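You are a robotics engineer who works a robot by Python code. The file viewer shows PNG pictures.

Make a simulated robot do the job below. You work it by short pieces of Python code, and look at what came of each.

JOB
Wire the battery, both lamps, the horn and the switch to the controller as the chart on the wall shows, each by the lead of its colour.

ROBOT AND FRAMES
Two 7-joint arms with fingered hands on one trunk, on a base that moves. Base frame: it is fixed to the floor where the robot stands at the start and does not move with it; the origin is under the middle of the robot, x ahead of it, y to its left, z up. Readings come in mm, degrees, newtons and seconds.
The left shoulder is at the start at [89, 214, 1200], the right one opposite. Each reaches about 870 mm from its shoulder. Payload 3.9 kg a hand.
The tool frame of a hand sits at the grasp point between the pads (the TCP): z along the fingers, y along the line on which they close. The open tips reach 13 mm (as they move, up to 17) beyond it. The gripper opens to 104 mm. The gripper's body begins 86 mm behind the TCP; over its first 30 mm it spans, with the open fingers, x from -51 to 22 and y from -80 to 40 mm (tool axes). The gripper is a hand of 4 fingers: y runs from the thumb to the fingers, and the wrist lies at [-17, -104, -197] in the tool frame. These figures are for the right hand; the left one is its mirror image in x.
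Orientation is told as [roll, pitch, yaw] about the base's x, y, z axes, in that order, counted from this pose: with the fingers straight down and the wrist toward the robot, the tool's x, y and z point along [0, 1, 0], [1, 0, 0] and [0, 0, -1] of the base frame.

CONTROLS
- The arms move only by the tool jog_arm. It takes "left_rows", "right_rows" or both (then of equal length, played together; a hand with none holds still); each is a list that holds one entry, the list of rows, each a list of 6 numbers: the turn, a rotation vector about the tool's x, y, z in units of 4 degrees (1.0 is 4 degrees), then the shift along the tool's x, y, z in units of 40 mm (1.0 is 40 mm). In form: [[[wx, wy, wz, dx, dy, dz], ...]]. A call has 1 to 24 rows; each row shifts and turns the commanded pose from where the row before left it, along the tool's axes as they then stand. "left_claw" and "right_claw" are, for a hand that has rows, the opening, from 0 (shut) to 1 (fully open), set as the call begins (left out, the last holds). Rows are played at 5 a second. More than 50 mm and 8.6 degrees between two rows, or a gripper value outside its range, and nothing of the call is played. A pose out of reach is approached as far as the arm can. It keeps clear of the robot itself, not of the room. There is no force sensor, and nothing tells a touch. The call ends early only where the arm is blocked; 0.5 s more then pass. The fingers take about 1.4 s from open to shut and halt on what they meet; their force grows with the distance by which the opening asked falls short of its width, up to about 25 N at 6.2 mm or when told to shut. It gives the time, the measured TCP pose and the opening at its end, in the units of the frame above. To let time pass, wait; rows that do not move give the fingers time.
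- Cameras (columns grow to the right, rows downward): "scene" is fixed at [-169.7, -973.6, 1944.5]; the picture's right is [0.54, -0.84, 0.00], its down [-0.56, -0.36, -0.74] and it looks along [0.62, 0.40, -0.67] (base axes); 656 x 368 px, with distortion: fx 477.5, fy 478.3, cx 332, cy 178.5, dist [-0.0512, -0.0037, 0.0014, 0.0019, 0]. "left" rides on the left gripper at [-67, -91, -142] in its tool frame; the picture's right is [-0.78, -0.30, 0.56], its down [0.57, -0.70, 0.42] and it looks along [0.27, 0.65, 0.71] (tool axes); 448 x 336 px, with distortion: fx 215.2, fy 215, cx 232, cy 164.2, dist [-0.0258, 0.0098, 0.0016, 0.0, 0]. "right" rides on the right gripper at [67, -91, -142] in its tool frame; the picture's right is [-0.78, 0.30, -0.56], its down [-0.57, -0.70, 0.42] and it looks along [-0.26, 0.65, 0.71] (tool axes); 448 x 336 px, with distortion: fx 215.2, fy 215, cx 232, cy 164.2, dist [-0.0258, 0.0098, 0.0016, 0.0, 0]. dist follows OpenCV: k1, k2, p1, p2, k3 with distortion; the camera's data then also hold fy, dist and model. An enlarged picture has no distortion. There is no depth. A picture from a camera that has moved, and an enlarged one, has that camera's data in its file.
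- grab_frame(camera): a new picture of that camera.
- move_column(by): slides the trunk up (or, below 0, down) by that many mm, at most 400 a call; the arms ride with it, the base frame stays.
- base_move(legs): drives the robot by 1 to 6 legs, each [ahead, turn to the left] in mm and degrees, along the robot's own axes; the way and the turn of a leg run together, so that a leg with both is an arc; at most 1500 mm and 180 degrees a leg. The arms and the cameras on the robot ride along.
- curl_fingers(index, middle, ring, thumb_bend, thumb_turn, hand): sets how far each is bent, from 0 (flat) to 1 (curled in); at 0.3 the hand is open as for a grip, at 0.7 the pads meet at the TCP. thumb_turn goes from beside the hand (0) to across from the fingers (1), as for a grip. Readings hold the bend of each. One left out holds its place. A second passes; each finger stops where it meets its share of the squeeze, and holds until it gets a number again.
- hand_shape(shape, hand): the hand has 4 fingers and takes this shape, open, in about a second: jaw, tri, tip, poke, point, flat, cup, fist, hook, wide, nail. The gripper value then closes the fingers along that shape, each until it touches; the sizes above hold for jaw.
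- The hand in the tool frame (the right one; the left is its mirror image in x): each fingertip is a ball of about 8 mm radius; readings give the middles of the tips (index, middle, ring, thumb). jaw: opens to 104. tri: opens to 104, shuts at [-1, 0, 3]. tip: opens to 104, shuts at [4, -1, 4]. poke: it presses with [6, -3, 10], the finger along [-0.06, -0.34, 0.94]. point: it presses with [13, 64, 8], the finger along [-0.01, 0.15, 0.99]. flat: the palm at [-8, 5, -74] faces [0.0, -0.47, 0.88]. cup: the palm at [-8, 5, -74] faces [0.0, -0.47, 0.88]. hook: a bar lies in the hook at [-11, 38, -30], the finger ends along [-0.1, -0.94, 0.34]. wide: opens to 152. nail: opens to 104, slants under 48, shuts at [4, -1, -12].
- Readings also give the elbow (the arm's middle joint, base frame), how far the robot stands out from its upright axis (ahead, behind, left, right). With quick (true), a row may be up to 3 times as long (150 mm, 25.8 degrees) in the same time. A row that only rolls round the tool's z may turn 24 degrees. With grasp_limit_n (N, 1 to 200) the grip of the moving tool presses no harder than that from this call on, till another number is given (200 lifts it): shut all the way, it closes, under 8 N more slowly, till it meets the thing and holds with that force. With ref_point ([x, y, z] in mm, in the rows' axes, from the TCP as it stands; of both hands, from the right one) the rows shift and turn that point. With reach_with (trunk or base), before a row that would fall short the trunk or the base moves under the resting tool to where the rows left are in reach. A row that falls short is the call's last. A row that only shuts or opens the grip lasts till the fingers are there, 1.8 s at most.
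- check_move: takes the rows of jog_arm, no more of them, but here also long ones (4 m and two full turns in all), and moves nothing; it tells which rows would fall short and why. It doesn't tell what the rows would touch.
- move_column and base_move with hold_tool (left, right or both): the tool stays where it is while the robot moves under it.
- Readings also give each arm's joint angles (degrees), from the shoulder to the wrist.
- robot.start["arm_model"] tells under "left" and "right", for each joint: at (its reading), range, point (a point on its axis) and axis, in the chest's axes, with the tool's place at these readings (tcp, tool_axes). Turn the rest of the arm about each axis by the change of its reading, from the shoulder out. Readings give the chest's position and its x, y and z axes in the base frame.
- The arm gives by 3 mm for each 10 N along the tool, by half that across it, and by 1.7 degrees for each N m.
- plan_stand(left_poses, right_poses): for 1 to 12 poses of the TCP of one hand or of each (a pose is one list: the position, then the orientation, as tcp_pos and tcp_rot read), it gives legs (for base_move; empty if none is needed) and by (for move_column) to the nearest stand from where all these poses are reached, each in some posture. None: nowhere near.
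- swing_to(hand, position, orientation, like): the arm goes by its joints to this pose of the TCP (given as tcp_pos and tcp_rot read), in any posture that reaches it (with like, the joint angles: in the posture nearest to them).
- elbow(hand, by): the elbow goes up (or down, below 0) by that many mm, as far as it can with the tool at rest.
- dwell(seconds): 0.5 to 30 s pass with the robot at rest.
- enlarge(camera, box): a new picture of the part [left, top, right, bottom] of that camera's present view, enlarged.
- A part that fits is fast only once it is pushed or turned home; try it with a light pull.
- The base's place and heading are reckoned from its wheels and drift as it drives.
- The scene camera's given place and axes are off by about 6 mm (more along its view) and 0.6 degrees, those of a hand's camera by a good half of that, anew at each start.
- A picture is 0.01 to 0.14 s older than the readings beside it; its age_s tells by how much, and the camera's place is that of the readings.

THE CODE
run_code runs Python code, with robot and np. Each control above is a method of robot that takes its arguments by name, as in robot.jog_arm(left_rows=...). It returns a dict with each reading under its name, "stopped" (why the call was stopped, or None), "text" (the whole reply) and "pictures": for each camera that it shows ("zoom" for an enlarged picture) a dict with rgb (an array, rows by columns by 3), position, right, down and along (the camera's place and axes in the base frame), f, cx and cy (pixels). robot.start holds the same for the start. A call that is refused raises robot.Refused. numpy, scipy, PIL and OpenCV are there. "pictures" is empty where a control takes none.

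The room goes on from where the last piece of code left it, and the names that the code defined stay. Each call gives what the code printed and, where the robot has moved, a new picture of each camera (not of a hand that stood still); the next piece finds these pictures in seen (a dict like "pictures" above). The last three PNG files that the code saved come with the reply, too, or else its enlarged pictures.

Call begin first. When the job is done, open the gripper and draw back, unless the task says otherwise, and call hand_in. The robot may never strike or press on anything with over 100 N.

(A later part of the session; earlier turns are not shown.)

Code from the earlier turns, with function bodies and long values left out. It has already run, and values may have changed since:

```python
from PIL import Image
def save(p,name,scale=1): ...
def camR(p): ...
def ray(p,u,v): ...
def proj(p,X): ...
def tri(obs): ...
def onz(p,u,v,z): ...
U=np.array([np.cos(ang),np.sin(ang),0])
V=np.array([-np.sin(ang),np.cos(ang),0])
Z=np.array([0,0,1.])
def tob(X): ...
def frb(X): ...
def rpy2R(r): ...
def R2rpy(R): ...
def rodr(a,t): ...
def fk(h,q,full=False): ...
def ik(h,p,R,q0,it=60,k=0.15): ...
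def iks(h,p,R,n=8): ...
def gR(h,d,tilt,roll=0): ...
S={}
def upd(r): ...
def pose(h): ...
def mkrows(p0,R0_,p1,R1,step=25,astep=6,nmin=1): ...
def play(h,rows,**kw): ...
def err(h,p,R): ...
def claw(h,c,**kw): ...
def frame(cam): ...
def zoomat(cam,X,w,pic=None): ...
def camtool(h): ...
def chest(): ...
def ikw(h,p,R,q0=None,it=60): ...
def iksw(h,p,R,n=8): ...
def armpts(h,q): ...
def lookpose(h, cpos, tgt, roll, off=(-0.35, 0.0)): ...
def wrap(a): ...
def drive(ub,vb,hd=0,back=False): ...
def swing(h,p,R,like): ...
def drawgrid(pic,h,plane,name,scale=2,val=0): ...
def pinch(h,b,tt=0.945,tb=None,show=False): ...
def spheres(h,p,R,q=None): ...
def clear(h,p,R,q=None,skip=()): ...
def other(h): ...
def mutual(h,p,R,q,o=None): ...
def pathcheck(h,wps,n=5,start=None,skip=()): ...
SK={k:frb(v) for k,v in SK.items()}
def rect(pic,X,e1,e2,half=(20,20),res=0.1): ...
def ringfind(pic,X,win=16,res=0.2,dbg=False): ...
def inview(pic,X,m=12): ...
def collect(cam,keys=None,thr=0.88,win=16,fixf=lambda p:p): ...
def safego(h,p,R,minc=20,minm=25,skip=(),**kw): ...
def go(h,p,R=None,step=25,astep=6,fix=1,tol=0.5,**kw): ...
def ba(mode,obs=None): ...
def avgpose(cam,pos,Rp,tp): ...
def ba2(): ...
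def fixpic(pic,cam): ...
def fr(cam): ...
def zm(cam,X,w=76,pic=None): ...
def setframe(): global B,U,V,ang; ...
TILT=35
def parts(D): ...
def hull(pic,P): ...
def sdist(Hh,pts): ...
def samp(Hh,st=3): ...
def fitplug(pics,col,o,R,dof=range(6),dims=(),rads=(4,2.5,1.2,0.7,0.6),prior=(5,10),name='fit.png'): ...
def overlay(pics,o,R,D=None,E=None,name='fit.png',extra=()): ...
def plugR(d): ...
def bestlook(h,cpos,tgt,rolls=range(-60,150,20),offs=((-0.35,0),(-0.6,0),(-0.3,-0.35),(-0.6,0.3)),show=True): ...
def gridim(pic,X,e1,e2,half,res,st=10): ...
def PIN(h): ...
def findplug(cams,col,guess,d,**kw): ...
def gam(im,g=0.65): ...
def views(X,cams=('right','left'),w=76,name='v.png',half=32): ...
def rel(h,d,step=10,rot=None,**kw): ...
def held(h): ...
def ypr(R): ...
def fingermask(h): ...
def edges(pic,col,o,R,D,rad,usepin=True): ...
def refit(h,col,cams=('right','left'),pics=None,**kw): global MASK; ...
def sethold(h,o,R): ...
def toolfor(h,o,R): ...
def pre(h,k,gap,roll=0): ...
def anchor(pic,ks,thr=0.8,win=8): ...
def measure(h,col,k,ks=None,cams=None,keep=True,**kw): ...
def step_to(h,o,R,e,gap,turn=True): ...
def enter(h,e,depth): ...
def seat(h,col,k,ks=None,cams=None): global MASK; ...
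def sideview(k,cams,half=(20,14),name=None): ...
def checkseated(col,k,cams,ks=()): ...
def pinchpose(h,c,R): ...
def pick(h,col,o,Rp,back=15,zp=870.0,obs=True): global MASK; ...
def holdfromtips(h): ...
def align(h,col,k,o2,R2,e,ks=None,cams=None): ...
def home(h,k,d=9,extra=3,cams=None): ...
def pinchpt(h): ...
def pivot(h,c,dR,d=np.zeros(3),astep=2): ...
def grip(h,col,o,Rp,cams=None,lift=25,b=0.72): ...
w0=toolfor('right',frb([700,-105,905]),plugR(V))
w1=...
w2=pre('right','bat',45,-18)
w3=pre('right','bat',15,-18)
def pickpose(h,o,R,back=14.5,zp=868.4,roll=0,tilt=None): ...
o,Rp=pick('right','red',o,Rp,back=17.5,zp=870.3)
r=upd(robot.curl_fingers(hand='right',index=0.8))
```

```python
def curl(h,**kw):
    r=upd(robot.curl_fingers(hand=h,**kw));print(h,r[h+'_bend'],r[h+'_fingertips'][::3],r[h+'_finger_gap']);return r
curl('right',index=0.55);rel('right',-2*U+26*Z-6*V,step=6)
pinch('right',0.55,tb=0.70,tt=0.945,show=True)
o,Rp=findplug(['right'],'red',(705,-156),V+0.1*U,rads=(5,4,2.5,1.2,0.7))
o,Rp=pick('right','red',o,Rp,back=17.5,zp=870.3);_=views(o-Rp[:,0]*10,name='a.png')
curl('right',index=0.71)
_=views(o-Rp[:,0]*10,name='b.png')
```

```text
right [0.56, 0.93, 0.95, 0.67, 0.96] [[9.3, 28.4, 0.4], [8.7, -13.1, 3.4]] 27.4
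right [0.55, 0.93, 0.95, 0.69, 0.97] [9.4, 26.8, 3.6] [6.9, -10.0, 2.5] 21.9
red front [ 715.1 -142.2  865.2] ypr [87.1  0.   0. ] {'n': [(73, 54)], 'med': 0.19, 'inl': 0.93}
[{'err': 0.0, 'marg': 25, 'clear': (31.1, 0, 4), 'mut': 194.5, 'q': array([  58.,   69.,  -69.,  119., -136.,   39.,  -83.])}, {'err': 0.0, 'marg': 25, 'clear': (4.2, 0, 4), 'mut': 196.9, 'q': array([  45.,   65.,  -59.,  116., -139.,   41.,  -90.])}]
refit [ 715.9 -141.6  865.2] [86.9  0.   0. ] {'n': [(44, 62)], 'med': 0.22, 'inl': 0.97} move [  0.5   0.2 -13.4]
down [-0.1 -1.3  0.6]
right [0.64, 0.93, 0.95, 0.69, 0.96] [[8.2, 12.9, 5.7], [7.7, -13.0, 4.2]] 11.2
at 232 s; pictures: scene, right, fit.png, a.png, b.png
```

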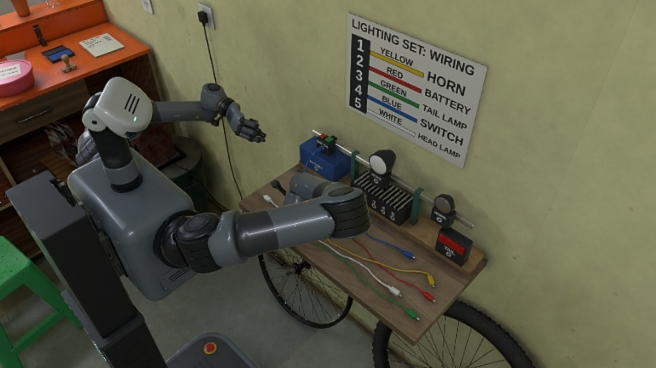

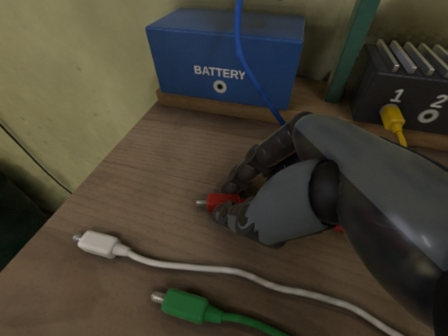

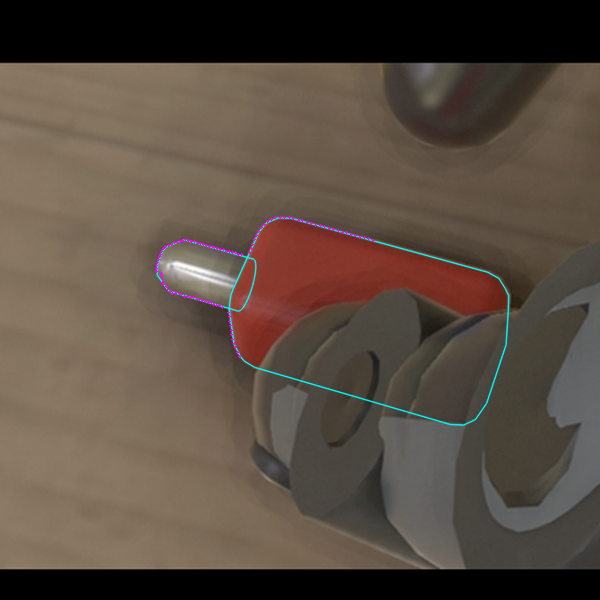

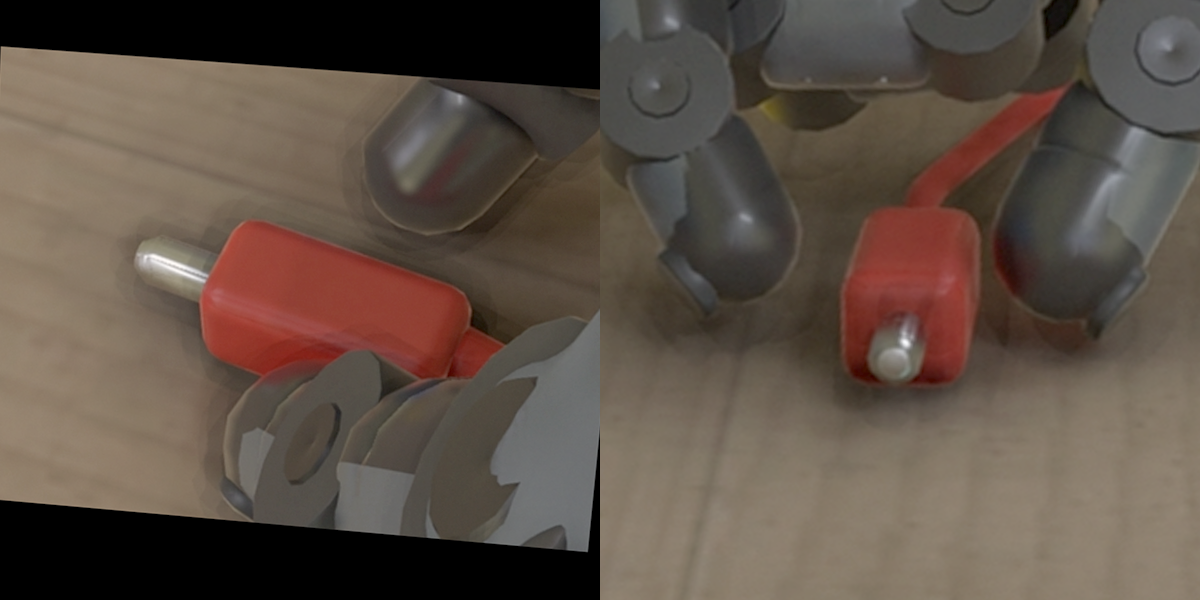

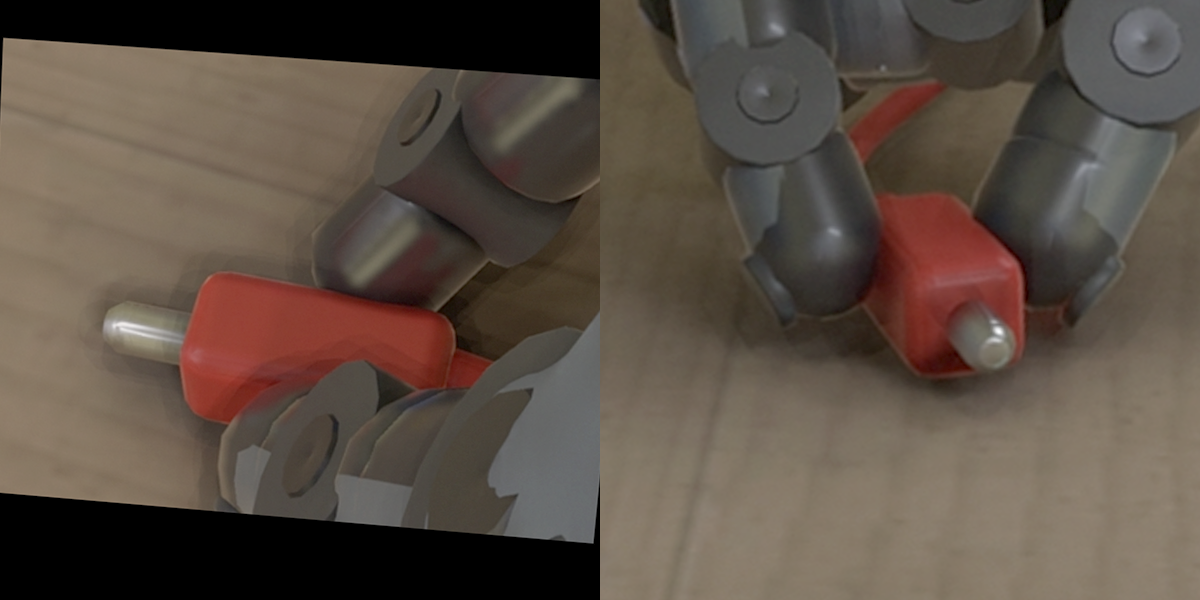

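```python
rel('right',4*Z,step=2);curl('right',index=0.76)
_=views(o-Rp[:,0]*10,name='b.png')
```

```text
right [0.68, 0.93, 0.95, 0.67, 0.97] [[8.0, 9.4, 4.0], [7.3, -15.2, 3.4]] 9.8
at 235 s; pictures: scene, right, b.png
```

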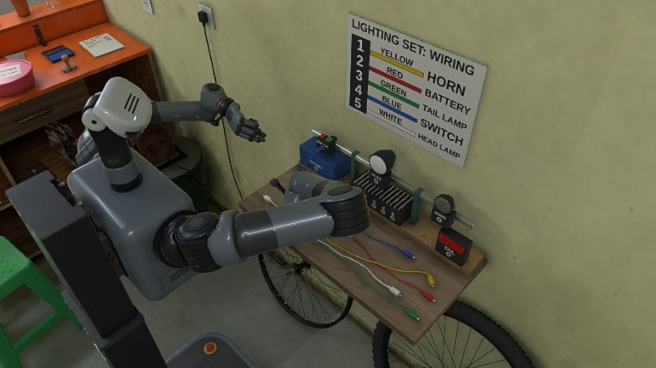

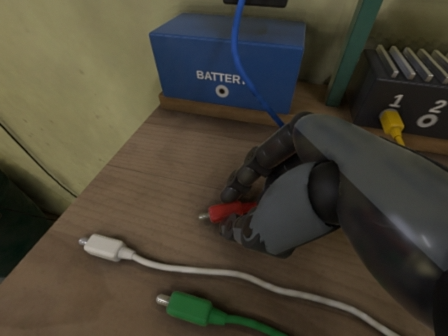

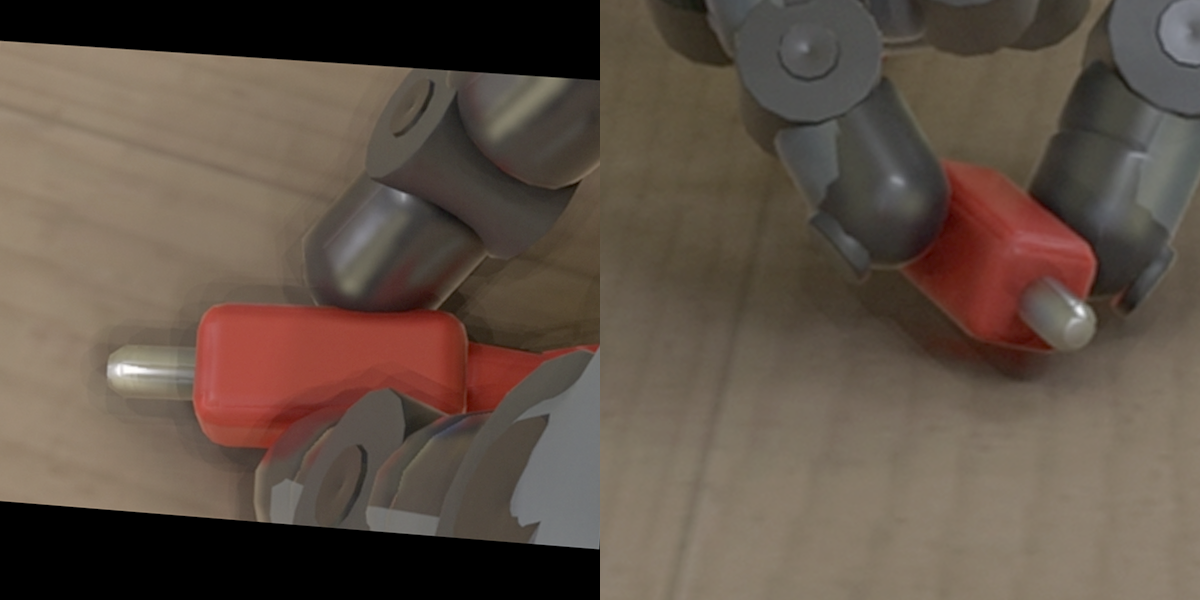

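```python
rel('right',-3.5*Z,step=2);pinch('right',0.57,tb=0.6,show=True);rel('right',32*Z-8*V,step=8)
# back away from the blue cable before the hand opens wide
rel('right',-55*U,step=15)
r=upd(robot.hand_shape(shape='tip',hand='right'))
for c in (0.3,0.24,0.2,0.13,0.09,0.24):
    r=claw('right',c);print(c,r['right_bend'],r['right_fingertips'],r['right_finger_gap'])
o,Rp=findplug(['right'],'red',(710,-155),V-0.35*U,rads=(7,5,4,2.5,1.2,0.7))
```

```text
right [0.56, 0.93, 0.95, 0.61, 0.95] [9.2, 26.2, 3.2] [7.9, -22.9, 3.8] 33.6
0.3 [0.6, 0.93, 0.95, 0.58, 1.0] [[9.4, 20.7, 3.9], [-12.0, -4.2, -46.0], [-29.7, -7.2, -53.6], [-0.3, -23.8, 3.1]] 31.5
0.24 [0.68, 0.94, 0.96, 0.63, 1.0] [[8.3, 13.4, 2.5], [-10.7, -3.6, -47.0], [-30.2, -6.9, -55.1], [0.9, -14.0, 1.7]] 20.8
0.2 [0.62, 0.93, 0.95, 0.63, 1.0] [[7.9, 17.4, 4.2], [-11.1, -2.7, -45.4], [-30.3, -7.0, -54.1], [0.1, -19.4, 4.1]] 19.1
0.13 [0.7, 0.94, 0.96, 0.66, 1.0] [[7.8, 10.1, 3.6], [-10.3, -4.0, -46.7], [-29.9, -7.2, -55.1], [-0.1, -11.1, 2.1]] 12.1
0.09 [0.7, 0.94, 0.96, 0.68, 1.0] [[7.0, 8.5, 2.6], [-10.8, -3.1, -47.7], [-29.9, -7.2, -55.1], [0.3, -7.6, 2.5]] 8.3
0.24 [0.61, 0.93, 0.95, 0.61, 1.0] [[8.2, 19.9, 3.9], [-11.1, -3.3, -46.7], [-29.7, -7.1, -53.4], [-0.4, -20.9, 3.3]] 25.7
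red front [ 706.3 -140.8  865.2] ypr [91.7  0.   0. ] {'n': [(50, 53)], 'med': 0.15, 'inl': 0.97}
at 247 s; pictures: scene, right, fit.png
```

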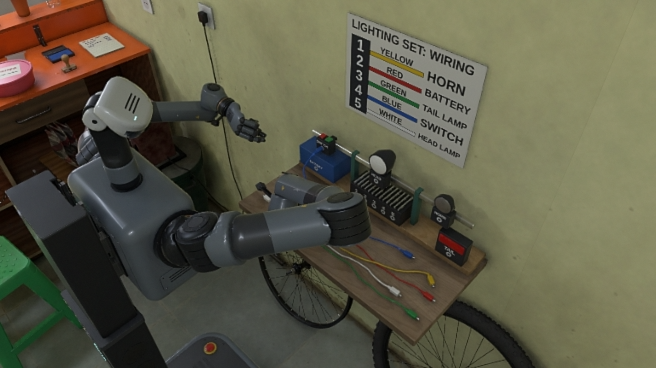

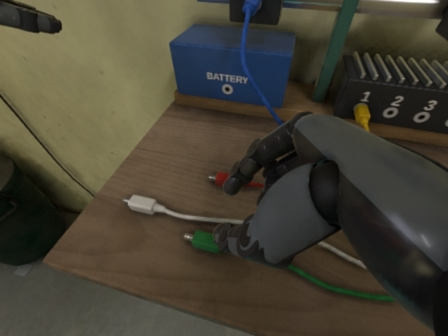

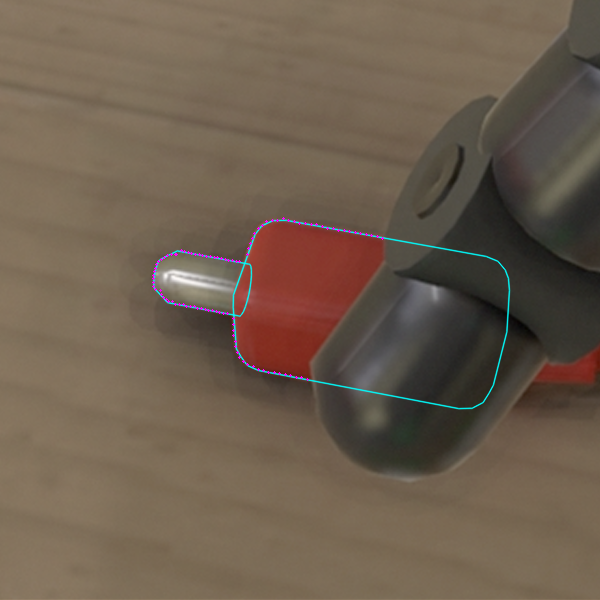

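```python
TILT=38;TW=16.5
def PIN(h): return np.array([3.9 if h=='right' else -3.9,-0.5,3.2])
def gR2(h,d,tilt=None,roll=0): return gR(h,d,TILT if tilt is None else tilt,roll)@rodr(Z,np.radians(TW if h=='right' else -TW))
def pickpose(h,o,R,back=14.5,zp=868.4,roll=0,tilt=None):
    d=R[:,0]*[1,1,0];d/=np.linalg.norm(d);Rt=gR2(h,d,tilt,roll);c=o-back*d;c[2]=zp;return c-Rt@PIN(h),Rt
def claw(h,c,n=5,**kw):
    r=upd(robot.jog_arm(**{h+'_rows':[[[0]*6]*n],h+'_claw':float(c)},**kw));print(h,'claw',c,r[h+'_bend'],r[h+'_fingertips'][::3],r[h+'_finger_gap']);return r
claw('right',0.22)
o,Rp=pick('right','red',o,Rp,back=17,zp=870.8);_=views(o-Rp[:,0]*10,name='a.png')
claw('right',0.0,n=8)
_=views(o-Rp[:,0]*10,name='b.png')
```

```text
right claw 0.22 [0.62, 0.93, 0.95, 0.61, 1.0] [[8.8, 17.5, 3.7], [0.6, -19.1, 2.7]] 20.0
[{'err': 0.0, 'marg': 16, 'clear': (33.9, 0, 4), 'mut': 191.4, 'q': array([  65.,   68.,  -75.,  117., -128.,   43.,  -73.])}, {'err': 0.0, 'marg': 28, 'clear': (3.9, 0, 4), 'mut': 194.0, 'q': array([  58.,   65.,  -71.,  115., -133.,   43.,  -75.])}]
refit [ 705.3 -140.4  865.2] [91.8  0.   0. ] {'n': [(81, 68)], 'med': 0.22, 'inl': 1.0} move [ -0.3   0.4 -12.3]
down [ 1.7 -0.2  1.6]
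right claw 0.0 [0.7, 1.0, 1.0, 0.67, 1.0] [[7.3, 7.0, 4.4], [-6.8, -10.4, 1.6]] 2.1
at 254 s; pictures: scene, right, fit.png, a.png, b.png
```

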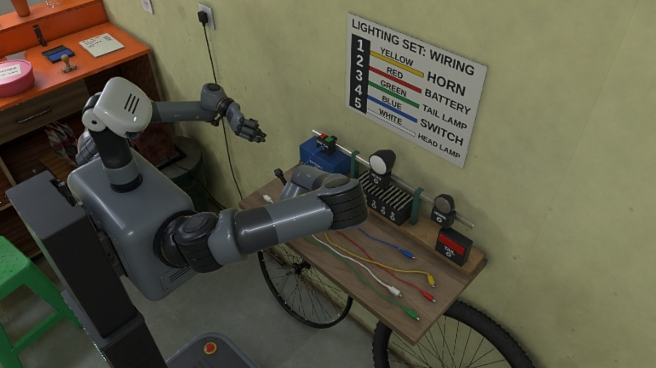

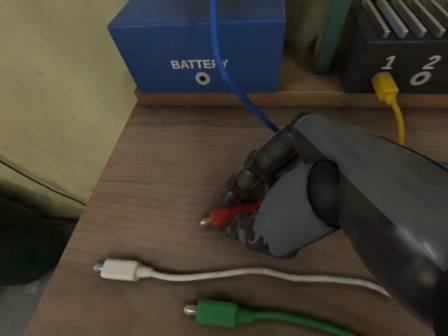

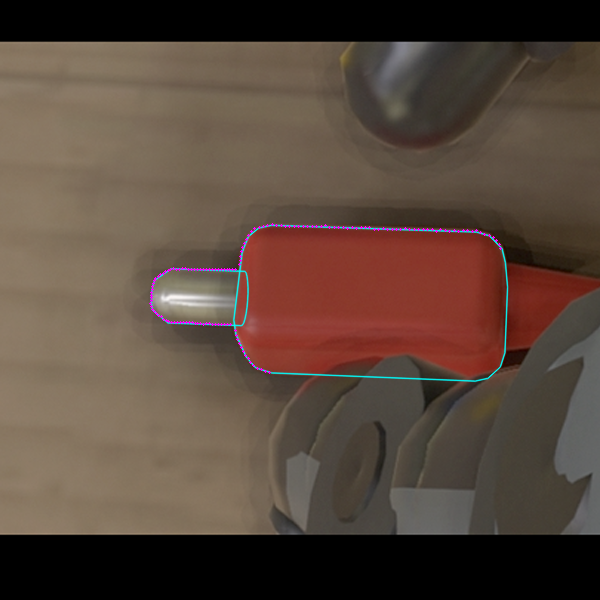

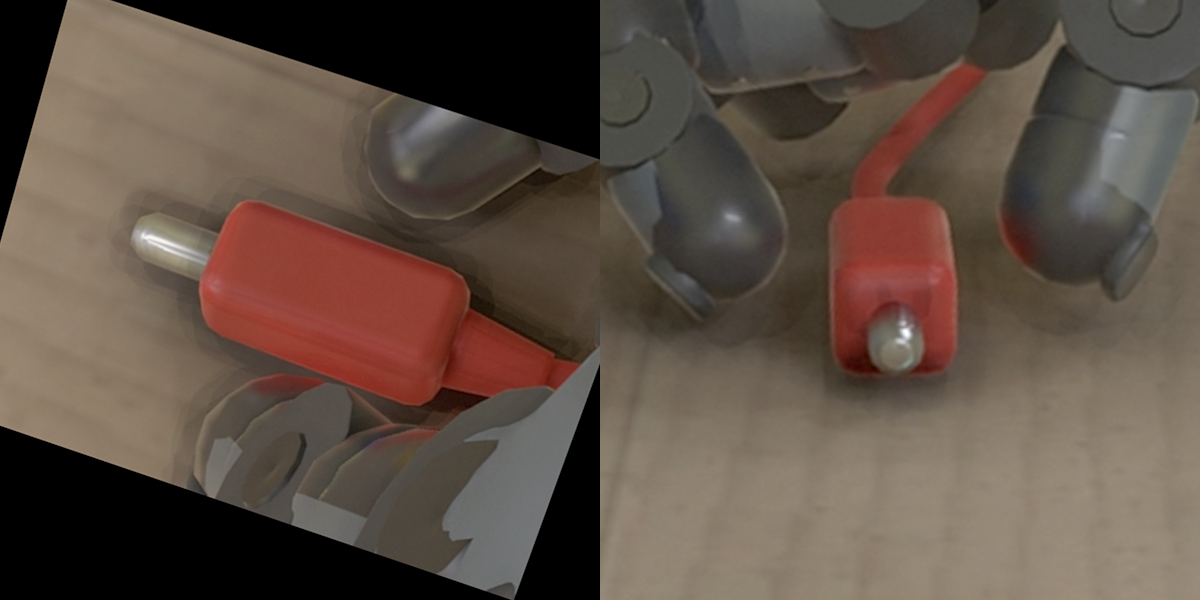

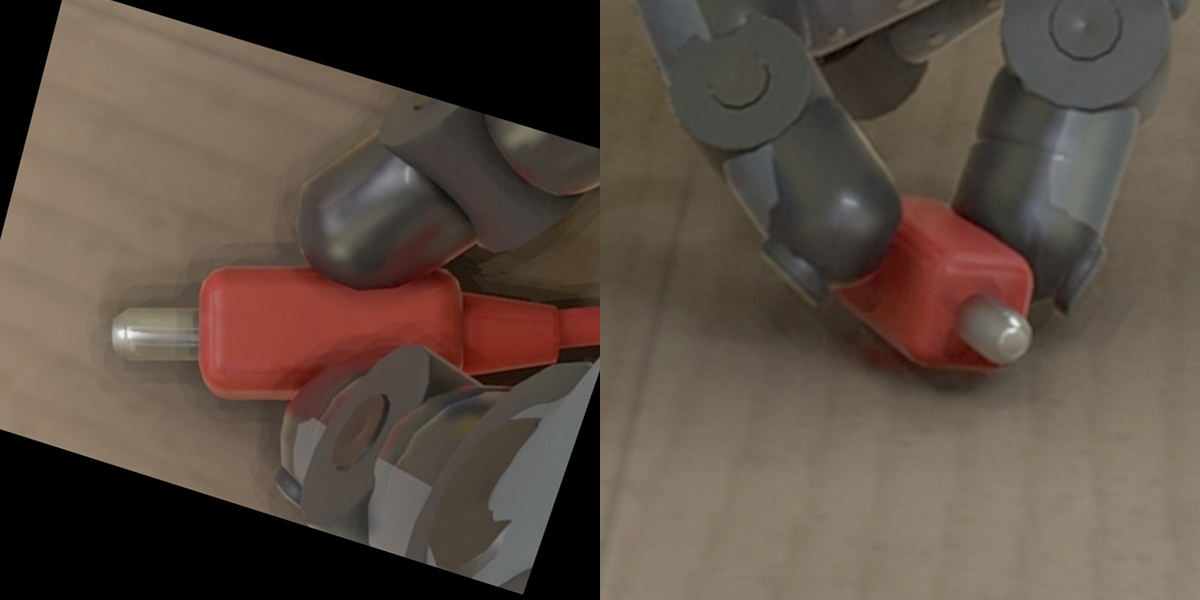

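```python
claw('right',0.27);rel('right',30*Z-8*V,step=8)
TILT=35;TW=0
def PIN(h): return np.array([7.5 if h=='right' else -7.5,-0.3,3.5])
pinch('right',0.60,show=True);pinch('right',0.635,tt=0.942,show=True)
o,Rp=findplug(['right'],'red',(706,-155),V-0.1*U,rads=(7,5,4,2.5,1.2,0.7))
o,Rp=pick('right','red',o,Rp,back=16.5,zp=870.0);_=views(o-Rp[:,0]*10,name='a.png')
```

```text
right claw 0.27 [0.6, 0.93, 0.95, 0.59, 1.0] [[9.0, 21.1, 3.8], [0.2, -23.1, 3.2]] 29.2
right [0.6, 0.93, 0.95, 0.59, 0.96] [9.0, 21.1, 3.8] [6.6, -23.0, 2.9] 29.0
right [0.63, 0.93, 0.95, 0.62, 0.96] [8.4, 16.3, 3.8] [6.4, -19.0, 2.5] 21.2
red front [ 703.8 -141.1  865.2] ypr [92.7  0.   0. ] {'n': [(51, 62)], 'med': 0.21, 'inl': 0.99}
[{'err': 0.0, 'marg': 27, 'clear': (33.9, 0, 4), 'mut': 190.7, 'q': array([  65.,   71.,  -77.,  116., -129.,   32.,  -90.])}, {'err': 0.0, 'marg': 28, 'clear': (3.9, 0, 4), 'mut': 193.1, 'q': array([  50.,   66.,  -65.,  114., -132.,   34.,  -97.])}]
refit [ 704.4 -141.   865.2] [92.6  0.   0. ] {'n': [(40, 65)], 'med': 0.16, 'inl': 0.95} move [  1.6  -0.3 -11.9]
down [ 0.3 -0.5  1.3]
at 262 s; pictures: scene, right, fit.png, a.png
```

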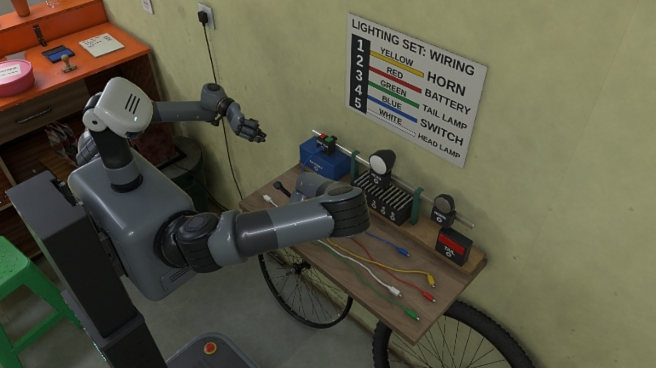

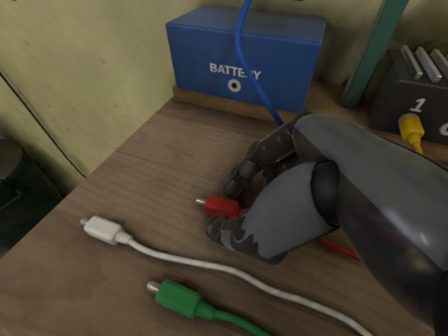

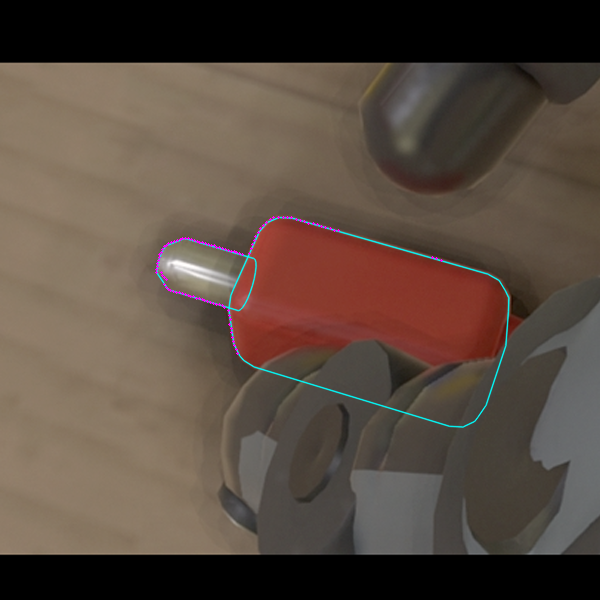

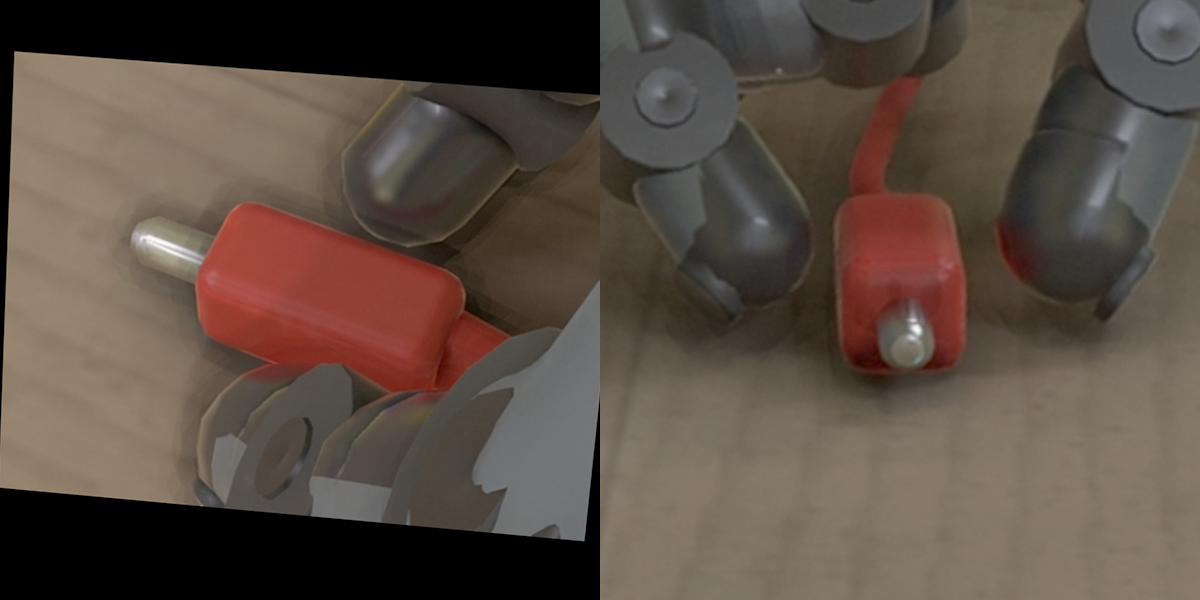

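```python
rel('right',1.0*U);pinch('right',0.8,tt=0.942,show=True);_=views(o-Rp[:,0]*10,name='b.png')
```

```text
right [0.71, 0.93, 0.95, 0.69, 0.98] [8.2, 9.2, 1.5] [5.9, -15.2, 4.6] 9.0
at 264 s; pictures: scene, right, b.png
```

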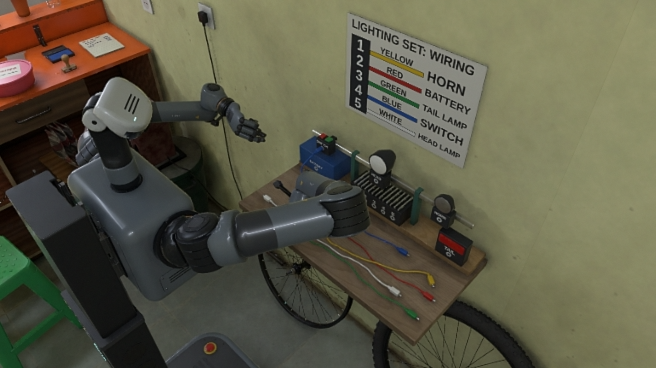

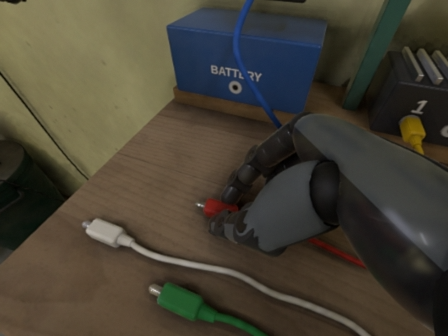

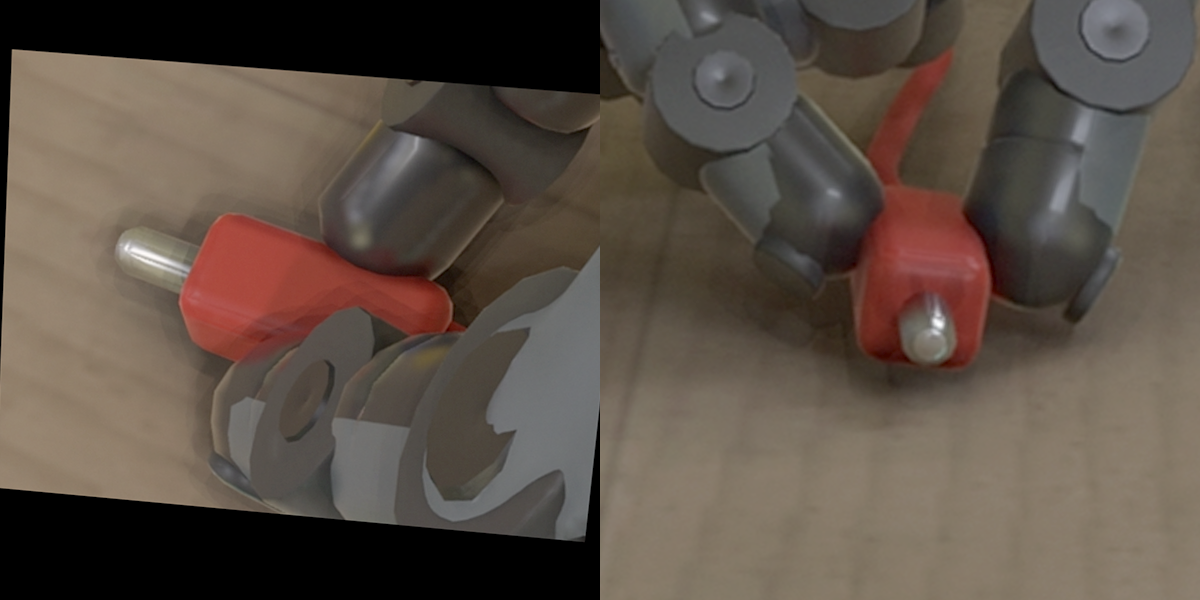

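```python
sethold('right',o,Rp);holdfromtips('right');rel('right',25*Z,step=6);print(S['right_finger_gap'],S['right_fingertips'][::3])
def bestlook(h,cpos,tgt,rolls=None,offs=((-0.35,0),(-0.6,0),(-0.3,-0.35),(-0.6,0.3)),plans=(),show=True):
    out=[];rolls=rolls or (range(-60,150,20) if h=='left' else range(60,-150,-20))
    for off in offs:
        for ro in rolls:
            p,R=lookpose(h,cpos,tgt,ro,off)
            if clear(h,p,R)[0]<15: continue
            q,e,m=ikw(h,p,R,it=30)
            if e>2: continue
            c=clear(h,p,R,q)[0];mu=min([mutual(h,p,R,q)]+[mutual(h,p,R,q,pl) for pl in plans]);dq=abs(q-np.array(S[h+'_joint angles'])).max()
            out.append((min(c,50)+min(mu,70)*0.9+min(m,25)-dq*0.15-abs(off[0])*15,ro,off,c,mu,round(m),round(dq),p,R))
    out.sort(key=lambda a:-a[0])
    if show: print('look',h,out[0][1:7] if out else None)
    return out[0][7:9] if out else None
RO=-16
w0=toolfor('right',frb([700,-105,905]),plugR(V));w1=toolfor('right',frb([735,-85,915]),plugR(U+V)@rodr(np.array([1.,0,0]),np.radians(-8)));w2=pre('right','bat',45,RO);w3=pre('right','bat',15,RO);w4=pre('right','bat',-9,RO)
cs=pathcheck('right',[w0,w1,w2,w3,w4])
pl=bestlook('left',frb([690,280,950]),SK['bat'],plans=[(*w4,cs[-1]['q']),(*w2,cs[-3]['q'])]);print(safego('left',*pl))
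cs=pathcheck('right',[w0,w1,w2,w3,w4]);print(cs)
assert min(c['mut'] for c in cs)>25
for w in (w0,w1,w2): go('right',*w,step=20,fix=0)
go('right',*w3,step=15,fix=0);print(S['right_joint angles'],S['right_finger_gap'])
o2,R2,e=measure('right','red','bat',rads=(4,2.5,1.5,1,0.7,0.5))
```

```text
9.1 [[8.2, 7.8, 1.7], [4.8, -14.5, 3.3]]
look left (80, (-0.3, -0.35), 95.3, 88.9, 63, 17)
True
[{'err': 0.0, 'marg': 27, 'clear': (32.9, 0, 4), 'mut': 260.8, 'q': array([  64.,   64.,  -72.,  117., -134.,   41.,  -83.])}, {'err': 0.0, 'marg': 13, 'clear': (48.6, 0, 4), 'mut': 215.8, 'q': array([ 105.,   31., -104.,  110., -134.,   83.,  -12.])}, {'err': 0.0, 'marg': 16, 'clear': (40.0, 0, 0), 'mut': 104.4, 'q': array([ 109.,    1., -117.,   63.,  -97.,   99.,   -4.])}, {'err': 0.0, 'marg': 16, 'clear': (29.7, 1, 4), 'mut': 95.2, 'q': array([ 106.,    0., -116.,   56., -101.,   99.,   -9.])}, {'err': 0.0, 'marg': 16, 'clear': (5.7, 1, 4), 'mut': 86.2, 'q': array([ 103.,   -1., -115.,   50., -104.,   98.,  -14.])}]
[98.0, 4.4, -102.7, 57.9, -117.3, 106.8, -11.6] 9.1
right anchor [-0.4 -1.   0.8] left anchor [-0.5 -0.3  0.7] front [ 813.6 -115.4  902.6] shift [-0.4  0.6  2. ] ypr [  5.6   2.7 -28.2] {'n': [(37, 63), (28, 36)], 'med': 0.16, 'inl': 0.99}
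TIP-socket (u,v,z) [-14.49   2.42   0.31] gap 9.1
at 273 s; pictures: scene, right, left, fit.png
```

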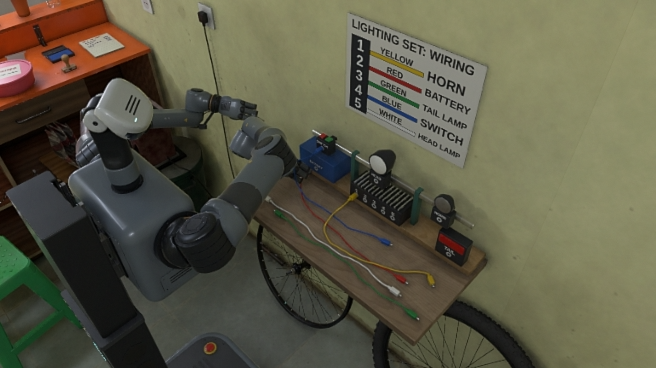

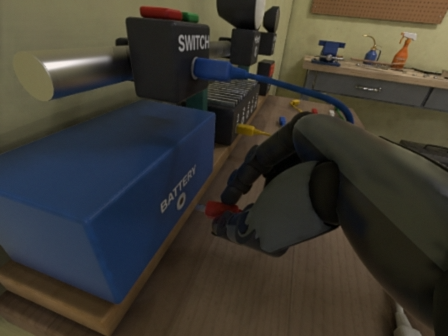

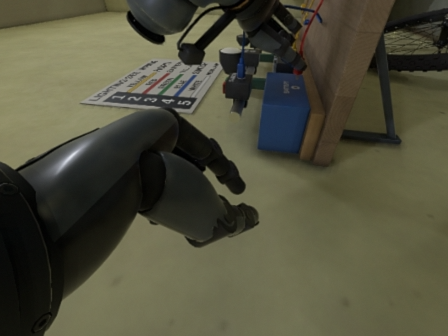

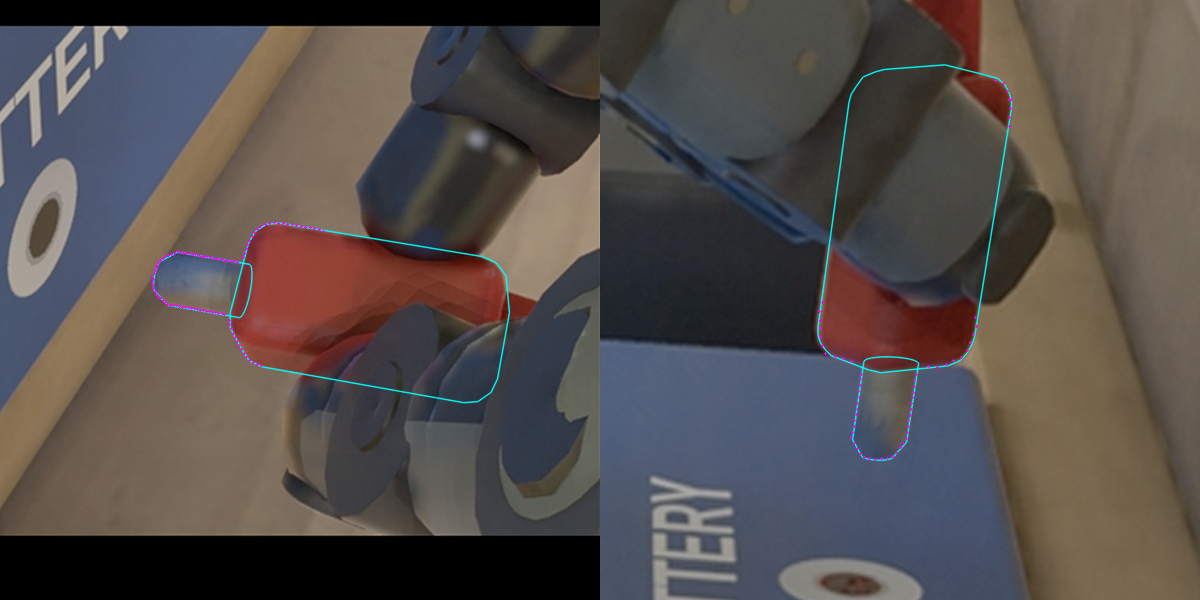

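```python
o2,R2,e=align('right','red','bat',o2,R2,e);print(S['right_joint angles'],tob(pinchpt('right')-SK['bat']))
```

```text
right anchor [-0.1 -0.4  0.3] left anchor [-0.4 -0.2  0.6] front [ 820.3 -117.8  901.8] shift [ 1.1  0.3 -0.7] ypr [  0.5   0.  -27.7] {'n': [(48, 63), (26, 24)], 'med': 0.14, 'inl': 0.99}
TIP-socket (u,v,z) [-7.8  -0.79 -0.11] gap 9.1
right anchor [-0.7 -1.   0.7] left anchor [-0.5 -0.2  0.6] front [ 823.3 -116.   901.7] shift [-1.8  0.3  1. ] ypr [  1.6  -0.5 -27.9] {'n': [(40, 59), (21, 27)], 'med': 0.17, 'inl': 0.99}
TIP-socket (u,v,z) [-4.73  1.17 -0.1 ] gap 9.1
[96.3, -0.4, -102.9, 48.3, -117.7, 108.3, -11.0] [-29.6   3.4   4. ]
at 276 s; pictures: scene, right, fit.png
```

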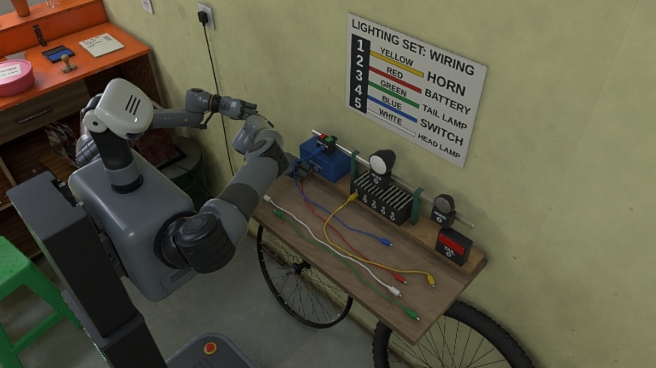

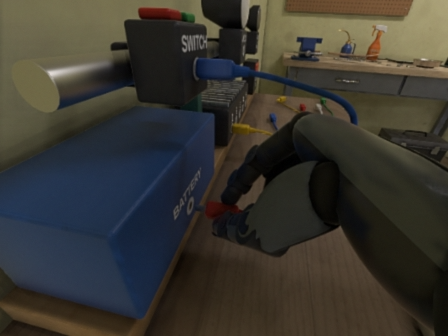

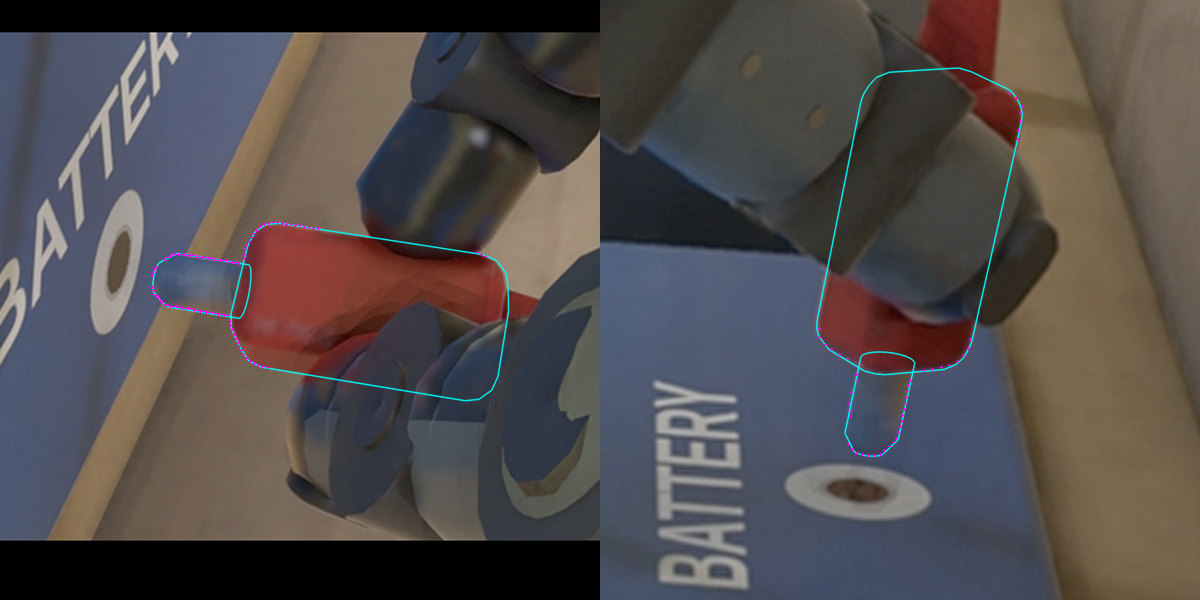

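```python
def tdir(h):
    z=pose(h)[1][:,2];t=z-U*(z@U);return t/np.linalg.norm(t)
INS={}
def begin_ins(h,k,e,load=4.0):
    p,Rt=pose(h);t=tdir(h);INS.update(p0=p+frb([-e[0],-e[1],-e[2]]),cmd=U*(2.5+load+1.3)+t*0.42*load,t=t,k=k)
    p1=p+frb([max(0,-e[0]-2.5),-e[1],-e[2]]);p2=INS['p0']+U*2.5;p3=INS['p0']+INS['cmd']
    play(h,mkrows(p,Rt,p1,Rt,2,3)+mkrows(p1,Rt,p2,Rt,1.5,3)+mkrows(p2,Rt,p3,Rt,1.2,3));return report(h)
def report(h,cams=None):
    print('cmd',tob(INS['cmd']),'hand',tob(pose(h)[0]-INS['p0']),'pinch',tob(pinchpt(h)-SK[INS['k']]),S[h+'_fingertips'][::3],S[h+'_finger_gap']);return sideview(INS['k'],cams or (h,other(h)),half=(30,13))
def push(h,du,dv=0,dz=0,bias=0.4):
    d=U*du+INS['t']*bias*du+V*dv+Z*dz;INS['cmd']=INS['cmd']+d;rel(h,d,step=1.0);return report(h)
def stack(*ims): Image.fromarray(np.vstack(ims)).save('a.png')
stack(begin_ins('right','bat',e))
```

```text
cmd [ 7.8 -0.6 -1.6] hand [ 4.1 -0.3  0.7] pinch [-21.3   1.8   3.7] [[6.2, 7.7, 1.9], [3.0, -14.7, 4.1]] 9.0
at 279 s; pictures: scene, right, a.png
```

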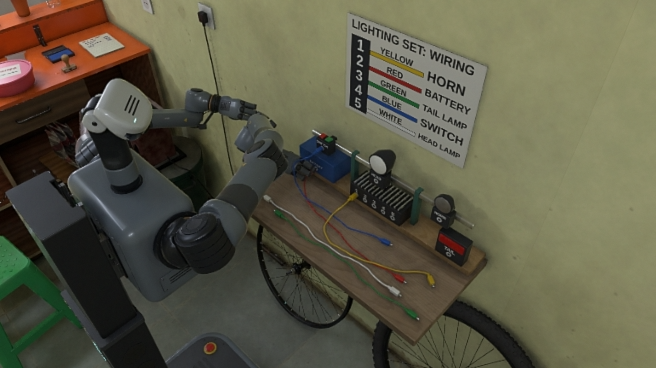

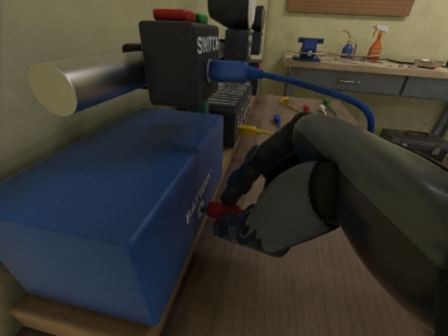

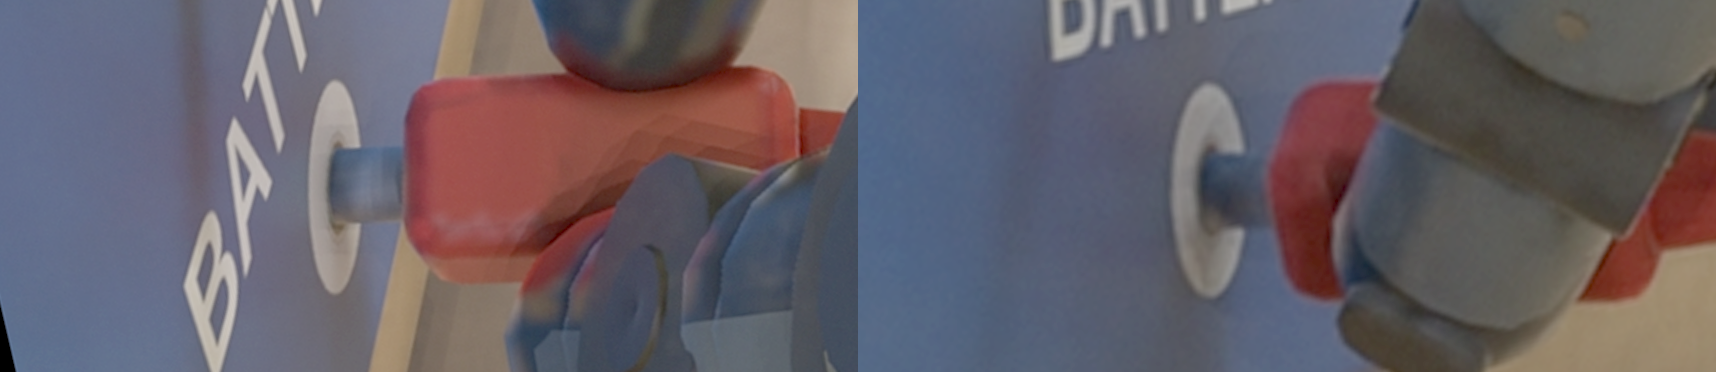

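```python
i1=push('right',3,dv=0.5);i2=push('right',2.5,bias=0.3);stack(i1,i2)
```

```text
cmd [10.8 -0.5 -2.7] hand [5.3 0.3 0.7] pinch [-20.1   2.5   3.7] [[6.2, 7.7, 1.9], [3.0, -14.7, 4.1]] 8.9
cmd [13.3 -0.7 -3.4] hand [ 6.7 -0.   0.7] pinch [-19.6   2.    3.1] [[6.2, 7.7, 1.9], [0.8, -14.7, 4.1]] 8.9
at 281 s; pictures: scene, a.png
```

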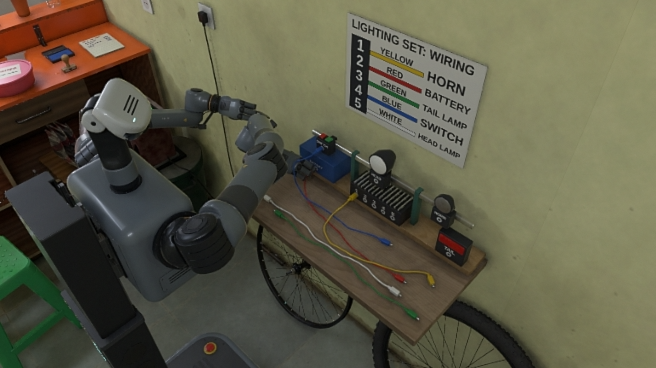

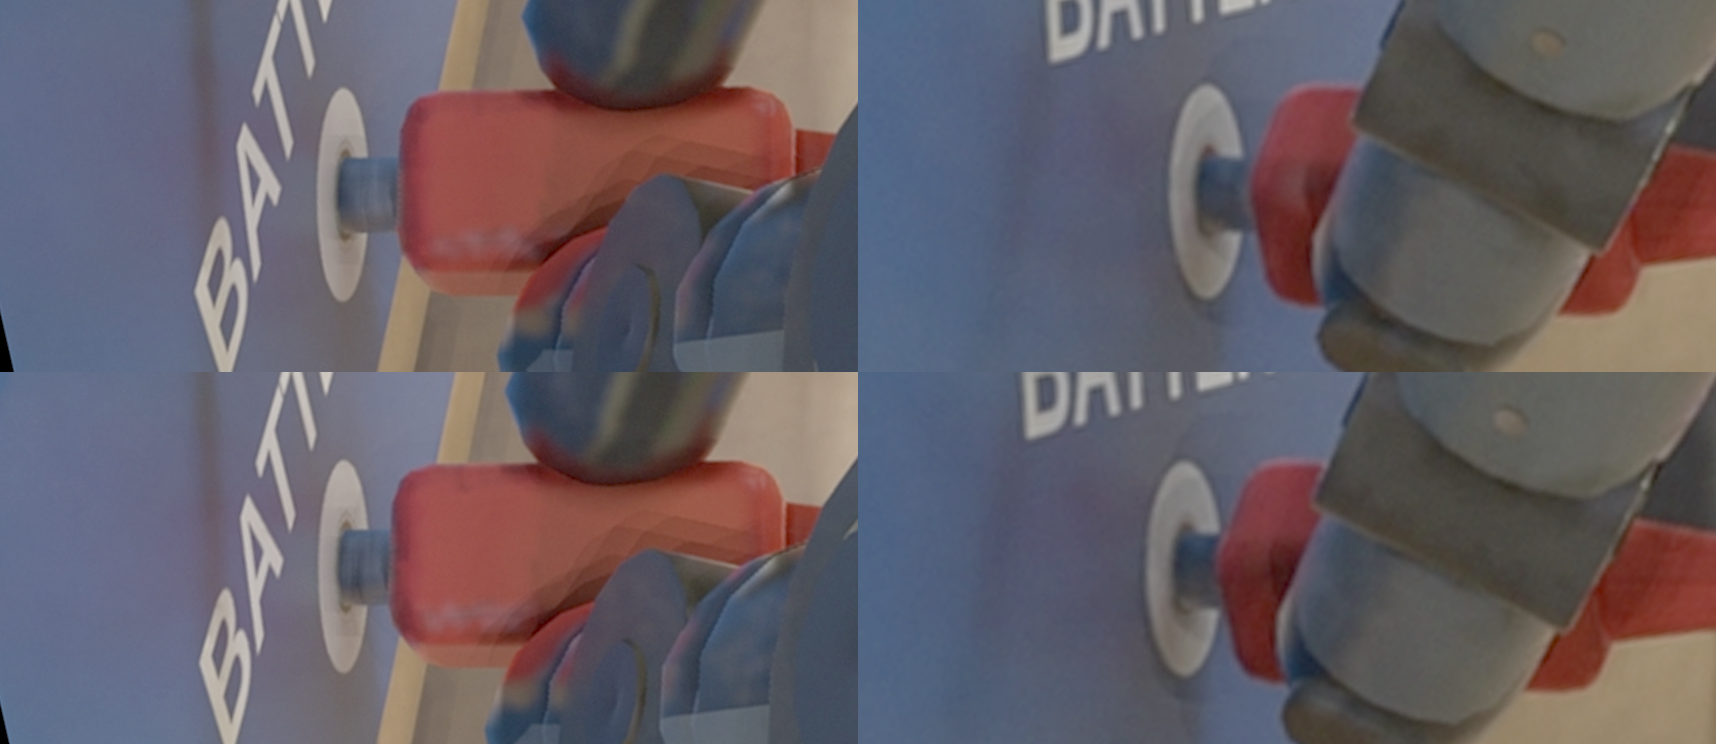

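```python
i1=push('right',2,bias=0.1);i2=push('right',1.5,bias=0.0);stack(i1,i2)
```

```text
cmd [15.3 -0.8 -3.6] hand [ 8.7 -0.   0.4] pinch [-17.6   2.    2.8] [[6.2, 7.7, 1.9], [0.8, -14.7, 4.1]] 8.9
cmd [16.8 -0.8 -3.6] hand [10.6  1.   0.4] pinch [-15.1   3.5   3.2] [[6.2, 7.7, 1.9], [2.3, -15.4, 4.0]] 8.7
at 282 s; pictures: scene, right, a.png
```

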